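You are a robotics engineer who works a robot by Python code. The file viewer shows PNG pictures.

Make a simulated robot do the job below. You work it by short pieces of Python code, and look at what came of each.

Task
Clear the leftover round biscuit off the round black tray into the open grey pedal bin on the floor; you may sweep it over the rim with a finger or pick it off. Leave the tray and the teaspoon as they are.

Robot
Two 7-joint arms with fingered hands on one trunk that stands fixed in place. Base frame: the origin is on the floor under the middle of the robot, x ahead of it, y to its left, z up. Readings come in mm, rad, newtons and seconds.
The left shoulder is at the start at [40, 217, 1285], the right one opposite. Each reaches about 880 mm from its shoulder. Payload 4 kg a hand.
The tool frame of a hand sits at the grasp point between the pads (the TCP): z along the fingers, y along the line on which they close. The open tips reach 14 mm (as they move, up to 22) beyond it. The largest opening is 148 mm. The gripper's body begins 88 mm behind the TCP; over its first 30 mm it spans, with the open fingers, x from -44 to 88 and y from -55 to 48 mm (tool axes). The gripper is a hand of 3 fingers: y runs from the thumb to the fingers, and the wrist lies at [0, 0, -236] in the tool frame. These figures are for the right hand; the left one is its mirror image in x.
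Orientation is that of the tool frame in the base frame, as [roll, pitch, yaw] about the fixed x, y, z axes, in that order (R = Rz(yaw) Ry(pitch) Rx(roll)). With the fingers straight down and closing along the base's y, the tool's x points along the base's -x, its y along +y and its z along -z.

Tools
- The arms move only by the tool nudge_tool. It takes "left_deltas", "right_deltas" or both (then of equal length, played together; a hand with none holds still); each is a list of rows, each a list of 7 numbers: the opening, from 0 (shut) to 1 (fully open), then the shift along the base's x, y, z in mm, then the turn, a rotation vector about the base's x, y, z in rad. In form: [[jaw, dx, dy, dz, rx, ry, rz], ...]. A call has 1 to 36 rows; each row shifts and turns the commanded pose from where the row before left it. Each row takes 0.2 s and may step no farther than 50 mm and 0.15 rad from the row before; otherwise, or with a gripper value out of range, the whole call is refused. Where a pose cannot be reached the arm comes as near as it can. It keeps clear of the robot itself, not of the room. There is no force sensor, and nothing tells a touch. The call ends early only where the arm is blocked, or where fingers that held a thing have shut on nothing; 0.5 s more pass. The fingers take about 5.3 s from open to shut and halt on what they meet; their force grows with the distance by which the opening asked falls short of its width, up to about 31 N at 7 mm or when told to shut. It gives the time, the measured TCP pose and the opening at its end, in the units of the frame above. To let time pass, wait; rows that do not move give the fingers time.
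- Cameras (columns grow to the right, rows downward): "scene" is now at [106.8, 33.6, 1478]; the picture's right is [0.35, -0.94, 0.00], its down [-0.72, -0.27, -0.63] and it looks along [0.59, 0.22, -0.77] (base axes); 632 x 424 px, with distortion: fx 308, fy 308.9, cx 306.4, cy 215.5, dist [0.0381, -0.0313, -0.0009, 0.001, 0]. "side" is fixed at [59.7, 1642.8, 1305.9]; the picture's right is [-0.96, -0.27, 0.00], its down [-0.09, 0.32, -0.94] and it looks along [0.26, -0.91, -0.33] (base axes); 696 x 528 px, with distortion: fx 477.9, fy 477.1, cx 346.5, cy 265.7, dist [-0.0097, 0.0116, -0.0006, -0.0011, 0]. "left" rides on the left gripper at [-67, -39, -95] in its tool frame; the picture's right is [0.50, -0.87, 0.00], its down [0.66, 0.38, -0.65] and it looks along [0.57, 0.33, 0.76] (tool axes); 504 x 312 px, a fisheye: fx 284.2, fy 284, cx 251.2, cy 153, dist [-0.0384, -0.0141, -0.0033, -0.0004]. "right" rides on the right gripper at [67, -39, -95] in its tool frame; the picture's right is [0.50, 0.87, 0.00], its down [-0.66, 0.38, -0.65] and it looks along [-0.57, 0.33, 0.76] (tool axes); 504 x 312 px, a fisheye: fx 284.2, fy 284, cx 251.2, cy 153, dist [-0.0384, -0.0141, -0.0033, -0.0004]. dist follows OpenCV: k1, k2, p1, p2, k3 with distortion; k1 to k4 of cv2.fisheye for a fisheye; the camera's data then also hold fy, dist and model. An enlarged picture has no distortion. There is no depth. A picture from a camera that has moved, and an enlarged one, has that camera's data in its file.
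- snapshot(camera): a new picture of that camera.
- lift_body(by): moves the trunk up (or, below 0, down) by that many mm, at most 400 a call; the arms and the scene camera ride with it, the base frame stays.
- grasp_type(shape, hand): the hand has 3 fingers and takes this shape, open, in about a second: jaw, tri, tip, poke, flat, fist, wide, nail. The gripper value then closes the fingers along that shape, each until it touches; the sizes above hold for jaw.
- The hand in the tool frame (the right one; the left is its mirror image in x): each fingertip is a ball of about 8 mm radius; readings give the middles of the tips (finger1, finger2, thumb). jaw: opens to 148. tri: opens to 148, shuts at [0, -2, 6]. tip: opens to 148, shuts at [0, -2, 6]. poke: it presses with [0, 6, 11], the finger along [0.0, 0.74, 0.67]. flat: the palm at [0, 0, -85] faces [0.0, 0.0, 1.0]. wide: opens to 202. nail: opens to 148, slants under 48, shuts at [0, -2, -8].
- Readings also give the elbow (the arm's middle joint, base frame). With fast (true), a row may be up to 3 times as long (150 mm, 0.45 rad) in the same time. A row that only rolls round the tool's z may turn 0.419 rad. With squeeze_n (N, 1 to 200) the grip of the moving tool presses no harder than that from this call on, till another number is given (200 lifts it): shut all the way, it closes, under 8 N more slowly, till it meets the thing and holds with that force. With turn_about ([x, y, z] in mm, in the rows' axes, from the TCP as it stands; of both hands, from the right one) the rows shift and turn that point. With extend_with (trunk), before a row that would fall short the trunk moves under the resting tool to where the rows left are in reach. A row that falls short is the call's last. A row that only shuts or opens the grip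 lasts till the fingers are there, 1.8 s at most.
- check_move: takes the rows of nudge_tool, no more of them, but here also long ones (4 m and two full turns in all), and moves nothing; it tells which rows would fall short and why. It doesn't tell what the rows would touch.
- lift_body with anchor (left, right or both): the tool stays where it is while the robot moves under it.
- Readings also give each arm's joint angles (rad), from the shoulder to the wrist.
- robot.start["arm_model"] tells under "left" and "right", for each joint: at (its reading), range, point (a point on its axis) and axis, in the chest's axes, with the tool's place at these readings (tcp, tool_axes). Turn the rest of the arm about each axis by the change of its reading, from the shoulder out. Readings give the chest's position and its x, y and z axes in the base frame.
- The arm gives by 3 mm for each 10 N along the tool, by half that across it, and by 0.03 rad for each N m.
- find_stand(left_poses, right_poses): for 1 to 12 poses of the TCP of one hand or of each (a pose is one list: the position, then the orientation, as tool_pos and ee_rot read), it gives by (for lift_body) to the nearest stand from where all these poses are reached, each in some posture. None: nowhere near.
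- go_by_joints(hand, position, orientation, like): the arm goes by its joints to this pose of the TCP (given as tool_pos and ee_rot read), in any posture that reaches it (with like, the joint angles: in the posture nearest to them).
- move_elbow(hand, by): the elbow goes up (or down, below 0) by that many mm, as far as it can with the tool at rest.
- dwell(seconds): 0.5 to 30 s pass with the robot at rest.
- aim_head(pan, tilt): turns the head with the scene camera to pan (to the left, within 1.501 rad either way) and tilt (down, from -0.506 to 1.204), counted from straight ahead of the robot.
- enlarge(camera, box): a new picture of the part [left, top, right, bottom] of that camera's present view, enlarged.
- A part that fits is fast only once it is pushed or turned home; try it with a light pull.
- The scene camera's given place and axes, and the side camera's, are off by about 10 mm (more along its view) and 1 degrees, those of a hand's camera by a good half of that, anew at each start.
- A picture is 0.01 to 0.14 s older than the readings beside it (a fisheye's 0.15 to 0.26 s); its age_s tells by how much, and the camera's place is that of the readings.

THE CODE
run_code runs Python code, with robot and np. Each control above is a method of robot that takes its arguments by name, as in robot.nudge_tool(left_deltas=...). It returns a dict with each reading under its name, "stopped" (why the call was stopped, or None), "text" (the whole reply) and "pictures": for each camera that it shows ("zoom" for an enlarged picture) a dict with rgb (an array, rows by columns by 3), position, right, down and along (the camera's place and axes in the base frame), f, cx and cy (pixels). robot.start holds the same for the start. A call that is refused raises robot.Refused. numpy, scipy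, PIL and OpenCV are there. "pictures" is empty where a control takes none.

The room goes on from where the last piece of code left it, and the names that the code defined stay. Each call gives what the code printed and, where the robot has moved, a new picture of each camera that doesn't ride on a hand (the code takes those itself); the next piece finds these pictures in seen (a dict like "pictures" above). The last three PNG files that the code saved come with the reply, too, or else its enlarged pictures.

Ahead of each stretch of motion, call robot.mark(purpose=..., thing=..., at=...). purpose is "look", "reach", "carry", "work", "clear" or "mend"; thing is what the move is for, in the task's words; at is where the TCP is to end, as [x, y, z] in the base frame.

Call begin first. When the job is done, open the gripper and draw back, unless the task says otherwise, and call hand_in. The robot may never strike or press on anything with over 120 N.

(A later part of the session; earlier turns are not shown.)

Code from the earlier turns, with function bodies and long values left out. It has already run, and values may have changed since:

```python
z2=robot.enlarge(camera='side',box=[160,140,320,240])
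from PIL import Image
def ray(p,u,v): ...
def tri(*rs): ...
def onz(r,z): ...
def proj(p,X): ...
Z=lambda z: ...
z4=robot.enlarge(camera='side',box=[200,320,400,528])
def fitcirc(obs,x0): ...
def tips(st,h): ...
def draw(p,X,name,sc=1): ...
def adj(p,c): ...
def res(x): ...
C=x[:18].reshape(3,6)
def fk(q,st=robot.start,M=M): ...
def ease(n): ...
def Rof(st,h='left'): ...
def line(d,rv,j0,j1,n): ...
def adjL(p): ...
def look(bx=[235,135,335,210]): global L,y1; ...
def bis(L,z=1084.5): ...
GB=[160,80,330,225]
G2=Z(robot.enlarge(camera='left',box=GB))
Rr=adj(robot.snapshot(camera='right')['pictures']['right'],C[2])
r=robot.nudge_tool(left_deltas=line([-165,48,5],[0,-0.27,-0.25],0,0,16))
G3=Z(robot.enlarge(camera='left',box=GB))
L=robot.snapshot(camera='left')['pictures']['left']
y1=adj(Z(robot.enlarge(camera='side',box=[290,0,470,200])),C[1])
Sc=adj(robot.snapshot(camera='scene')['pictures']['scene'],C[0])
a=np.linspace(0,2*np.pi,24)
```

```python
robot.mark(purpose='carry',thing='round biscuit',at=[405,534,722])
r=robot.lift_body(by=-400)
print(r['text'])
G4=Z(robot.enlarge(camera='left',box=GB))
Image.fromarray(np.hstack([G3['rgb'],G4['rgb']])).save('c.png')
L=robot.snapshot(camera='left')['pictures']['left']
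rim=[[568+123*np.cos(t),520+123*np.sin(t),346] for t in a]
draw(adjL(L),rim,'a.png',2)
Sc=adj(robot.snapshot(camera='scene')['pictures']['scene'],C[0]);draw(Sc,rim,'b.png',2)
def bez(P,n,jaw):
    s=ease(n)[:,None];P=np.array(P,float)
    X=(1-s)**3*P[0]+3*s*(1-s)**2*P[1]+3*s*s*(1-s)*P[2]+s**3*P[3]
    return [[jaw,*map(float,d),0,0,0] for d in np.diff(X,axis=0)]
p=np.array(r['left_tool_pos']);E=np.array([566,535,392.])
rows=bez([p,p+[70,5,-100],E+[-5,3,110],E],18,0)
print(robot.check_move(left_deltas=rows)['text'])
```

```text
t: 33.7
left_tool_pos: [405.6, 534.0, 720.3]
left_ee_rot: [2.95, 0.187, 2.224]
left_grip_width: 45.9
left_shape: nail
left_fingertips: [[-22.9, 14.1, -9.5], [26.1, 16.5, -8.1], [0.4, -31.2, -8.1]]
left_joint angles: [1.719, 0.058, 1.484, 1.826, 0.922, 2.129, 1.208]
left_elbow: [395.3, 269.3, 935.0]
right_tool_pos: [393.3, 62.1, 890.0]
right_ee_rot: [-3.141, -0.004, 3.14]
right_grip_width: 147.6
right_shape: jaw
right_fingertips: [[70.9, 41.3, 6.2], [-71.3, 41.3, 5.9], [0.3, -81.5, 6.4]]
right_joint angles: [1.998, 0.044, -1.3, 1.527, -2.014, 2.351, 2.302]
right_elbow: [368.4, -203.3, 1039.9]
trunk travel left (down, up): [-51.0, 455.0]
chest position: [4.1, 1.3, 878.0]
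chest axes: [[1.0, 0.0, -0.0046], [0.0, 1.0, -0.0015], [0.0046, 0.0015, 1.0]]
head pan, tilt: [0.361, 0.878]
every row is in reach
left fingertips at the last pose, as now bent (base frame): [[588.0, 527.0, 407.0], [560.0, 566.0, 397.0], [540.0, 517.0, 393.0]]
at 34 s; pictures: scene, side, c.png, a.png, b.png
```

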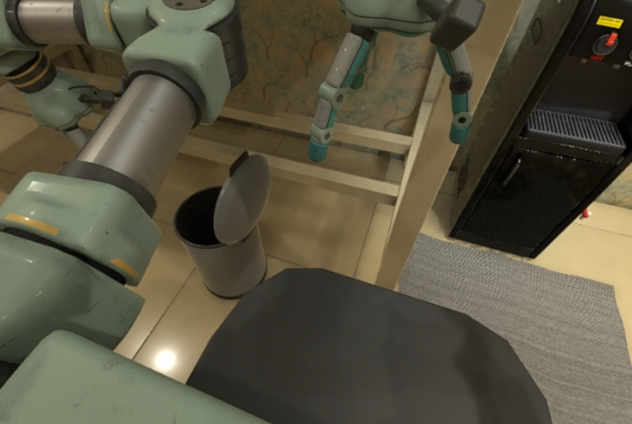

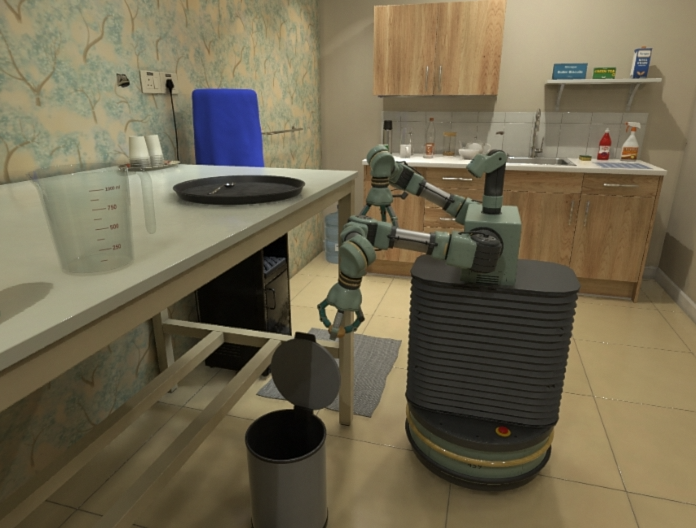

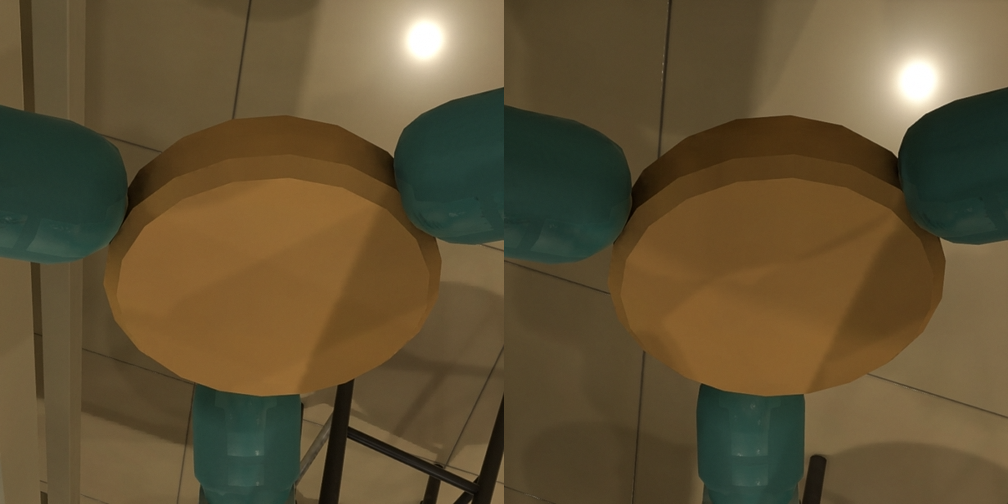

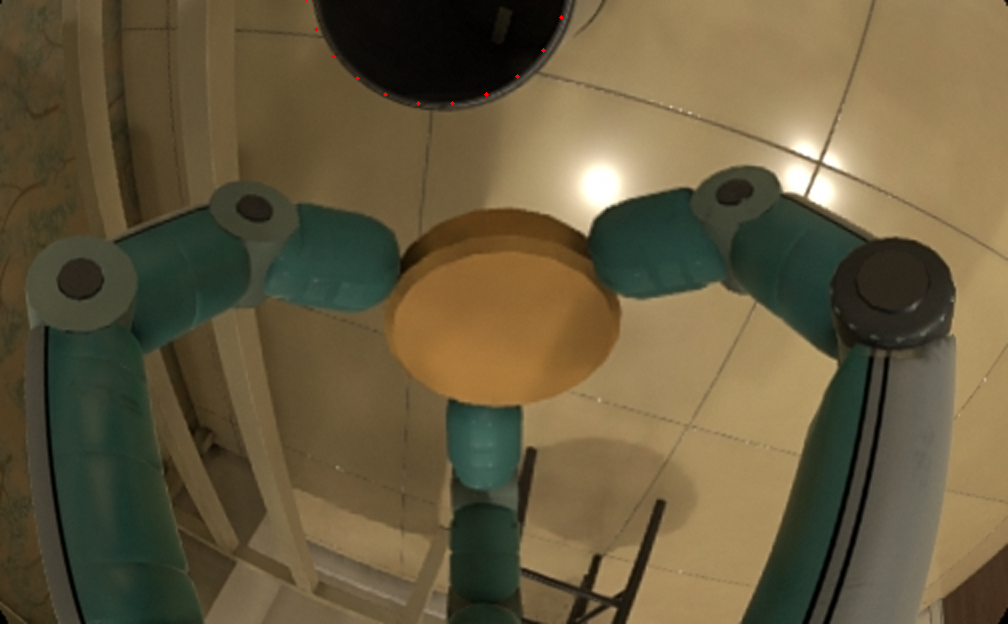

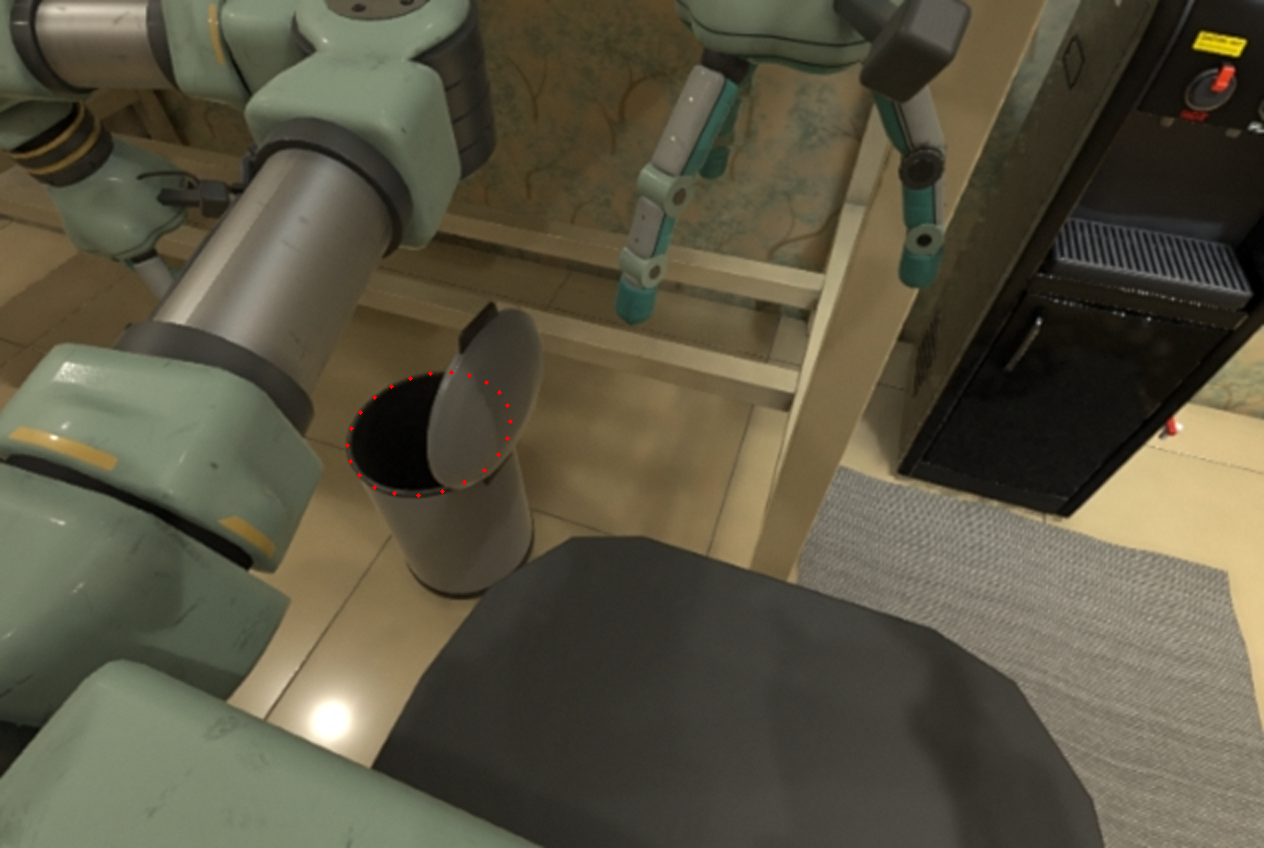

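```python
E=np.array([564,535,400.])
robot.mark(purpose='carry',thing='round biscuit',at=E.tolist())
r=robot.nudge_tool(left_deltas=bez([p,p+[70,5,-100],E+[-5,3,110],E],18,0))
print(r['text'])
L=robot.snapshot(camera='left')['pictures']['left'];draw(adjL(L),rim,'a.png',2)
y1=adj(Z(robot.enlarge(camera='side',box=[210,260,430,500])),C[1]);draw(y1,None,'b.png',1)
Rr=robot.snapshot(camera='right')['pictures']['right'];draw(Rr,None,'c.png',2)
```

```text
t: 38.2
left_tool_pos: [562.2, 536.1, 398.4]
left_ee_rot: [2.945, 0.19, 2.223]
left_grip_width: 46.0
left_shape: nail
left_fingertips: [[-22.4, 12.5, -9.8], [25.3, 16.5, -7.4], [0.4, -31.2, -8.1]]
left_joint angles: [1.025, 0.202, 1.459, 0.831, 1.943, 1.511, 2.248]
left_elbow: [339.7, 318.6, 699.3]
right_tool_pos: [393.1, 63.7, 889.3]
right_ee_rot: [-3.141, -0.004, 3.14]
right_grip_width: 147.6
right_shape: jaw
right_fingertips: [[70.9, 41.3, 6.2], [-71.3, 41.3, 5.9], [0.3, -81.5, 6.4]]
right_joint angles: [1.997, 0.044, -1.3, 1.529, -2.016, 2.349, 2.304]
right_elbow: [372.4, -203.7, 1038.0]
left joints allow a turn about the tool's z of: [5.585, -0.698]
trunk travel left (down, up): [-51.0, 455.0]
chest position: [4.2, 1.5, 878.2]
chest axes: [[1.0, 0.0, -0.0047], [0.0, 1.0, -0.0017], [0.0047, 0.0017, 1.0]]
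head pan, tilt: [0.361, 0.878]
at 38 s; pictures: scene, side, a.png, b.png, c.png
```

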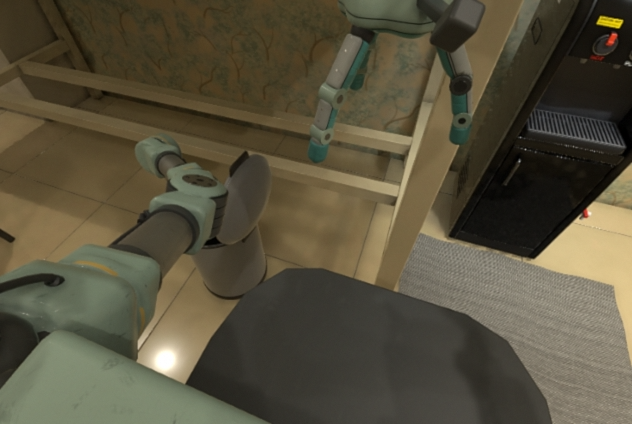

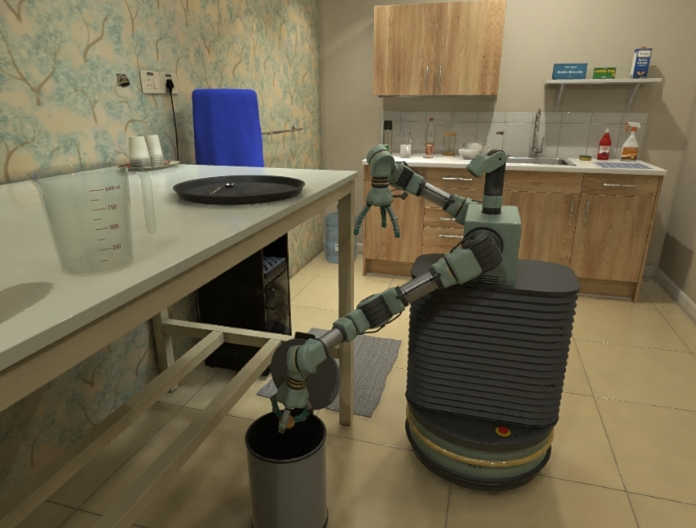

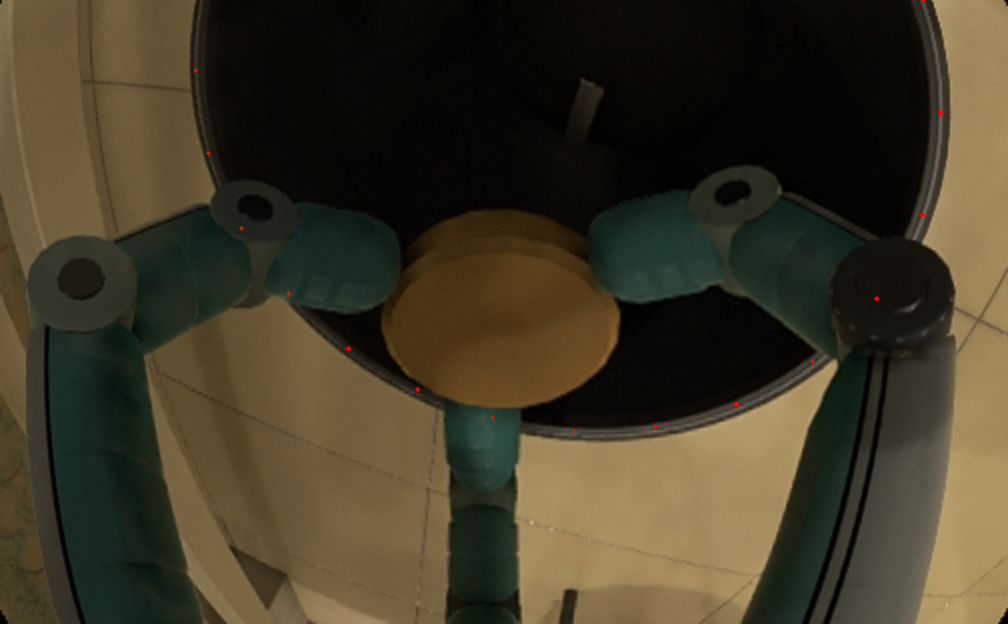

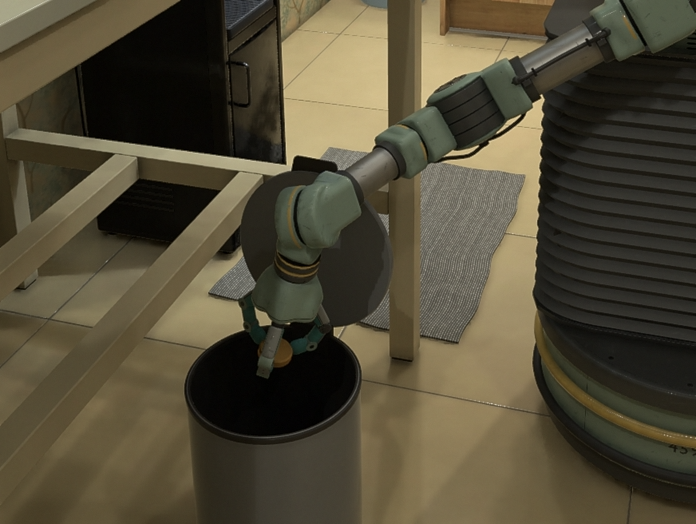

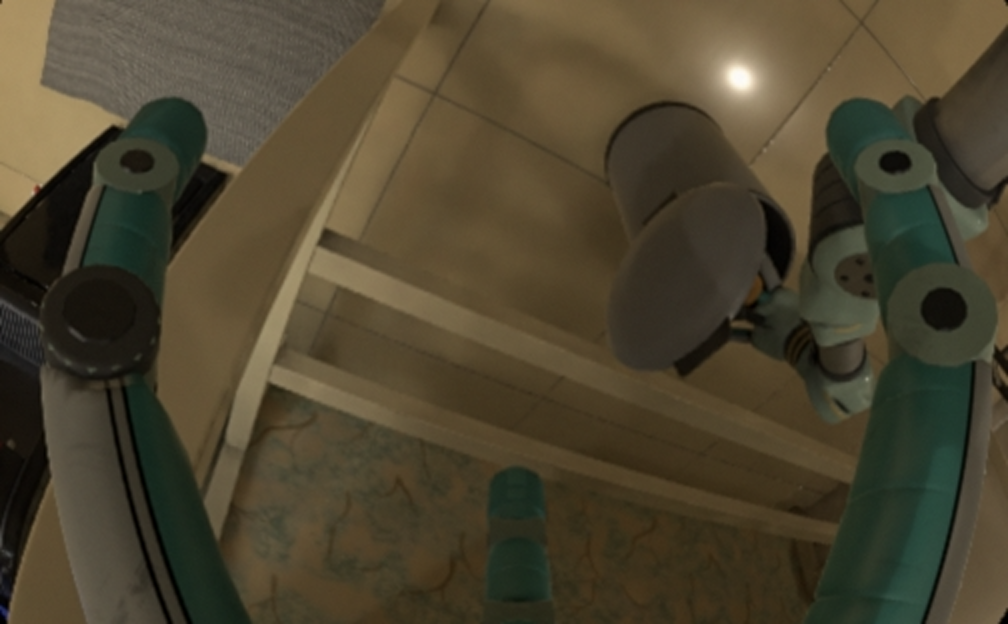

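```python
robot.mark(purpose='clear',thing='round biscuit',at=[562,536,398])
r=robot.nudge_tool(left_deltas=[[0.55,0,0,0,0,0,0]])
print(r['t'],r['left_grip_width'],r['stopped'])
L=robot.snapshot(camera='left')['pictures']['left'];draw(L,None,'a.png',2)
y=Z(robot.enlarge(camera='left',box=[220,0,400,110]));draw(y,None,'b.png',1)
```

```text
39.8 81.0 None
at 40 s; pictures: scene, side, a.png, b.png
```

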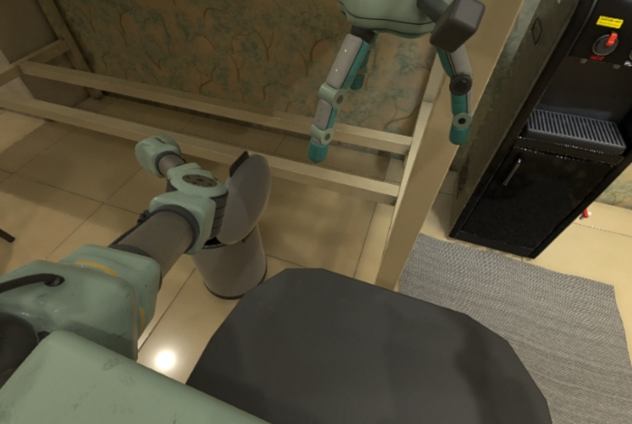

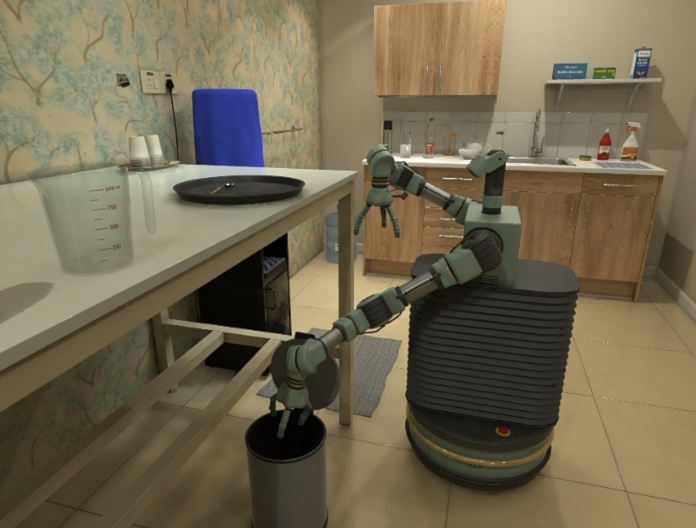

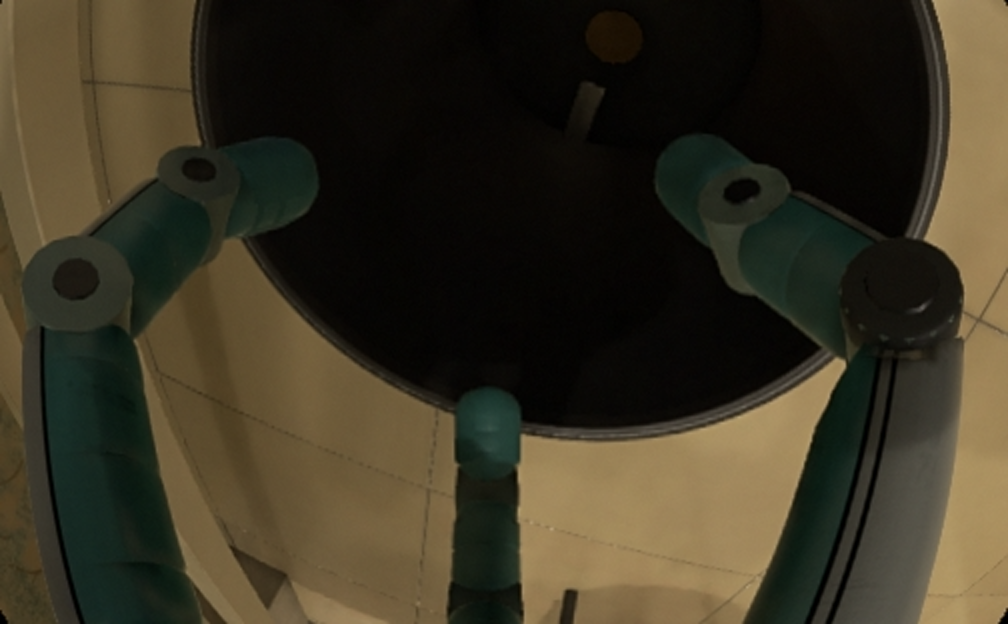

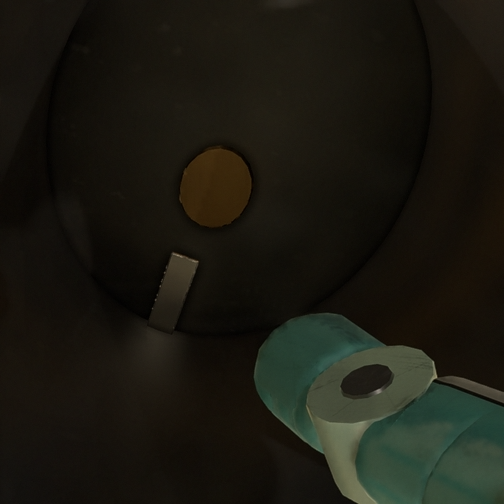

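```python
p=np.array(r['left_tool_pos']);E=np.array([405,545,610.])
rows=bez([p,p+[-15,5,80],E+[70,0,-60],E],11,1.0)
c=robot.check_move(left_deltas=rows);print(c['text'])
if c['text'].startswith('every row'):
    robot.mark(purpose='clear',thing='grey pedal bin',at=E.tolist())
    r=robot.nudge_tool(left_deltas=rows);print(r['left_tool_pos'],r['left_grip_width'],r['stopped'])
f2=robot.enlarge(camera='side',box=[160,140,320,240]);f4=robot.enlarge(camera='side',box=[200,320,400,528])
Image.fromarray(np.hstack([Z(z2)['rgb'],Z(f2)['rgb']])).save('a.png')
Image.fromarray(np.hstack([Z(z4)['rgb'],Z(f4)['rgb']])).save('b.png')
```

```text
every row is in reach
left fingertips at the last pose, as now bent (base frame): [[452.0, 527.0, 618.0], [402.0, 593.0, 602.0], [371.0, 514.0, 596.0]]
[406.3, 544.5, 611.8] 147.8 None
at 43 s; pictures: scene, side, a.png, b.png
```

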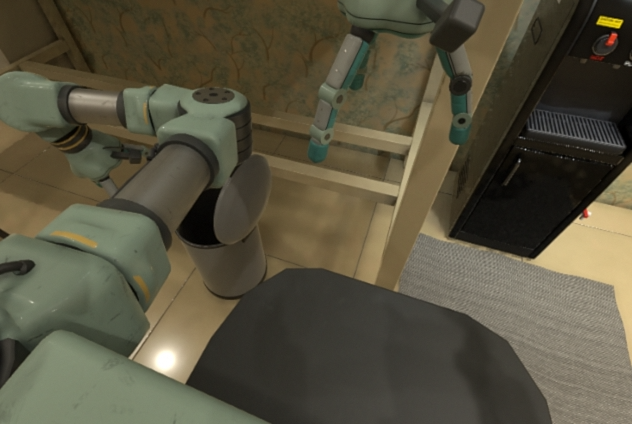

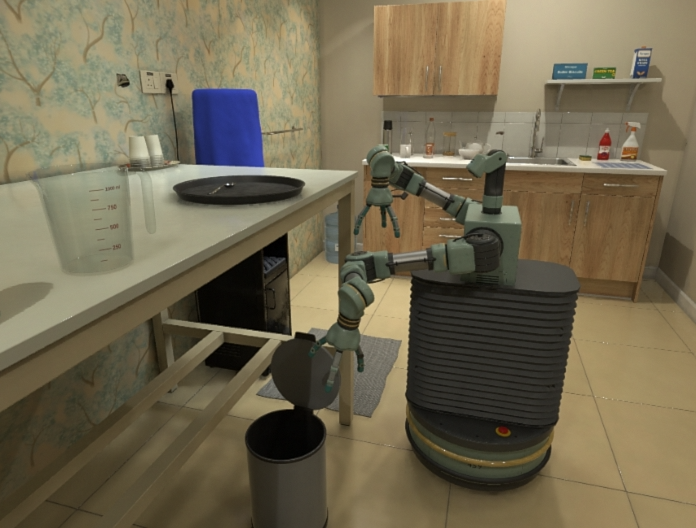

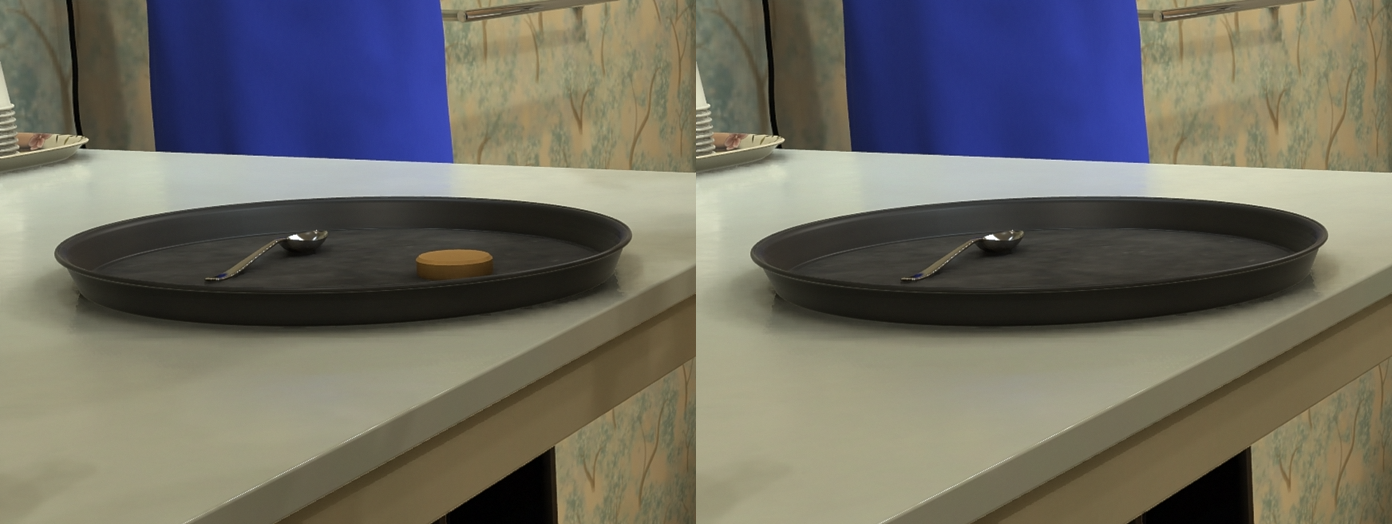

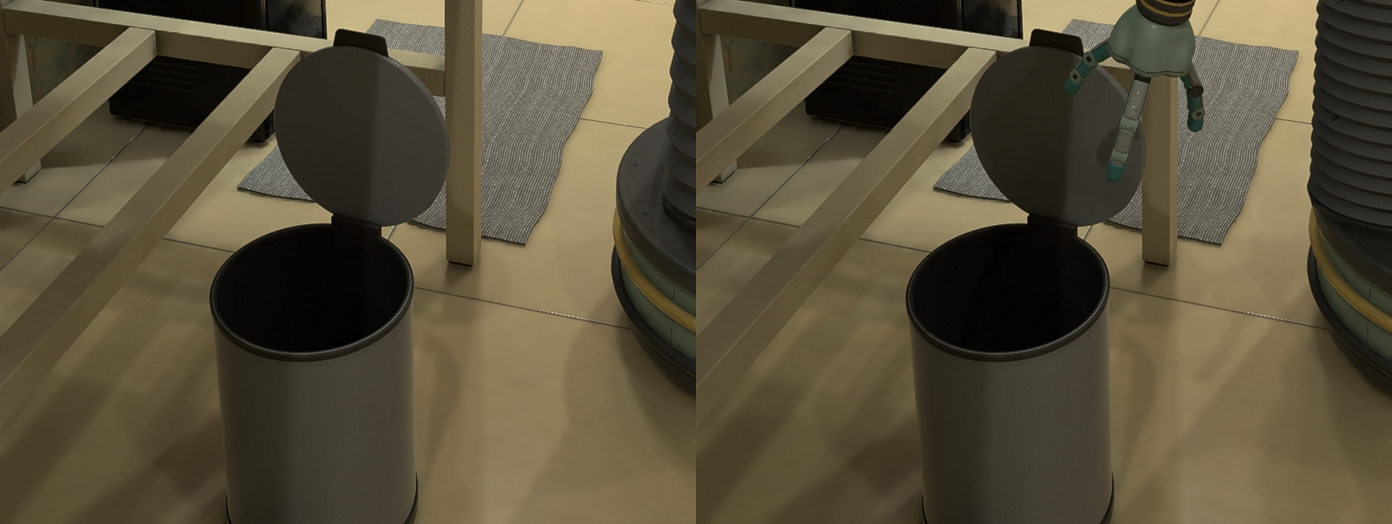

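Request:
hand_in()

```text
Handed in.
```

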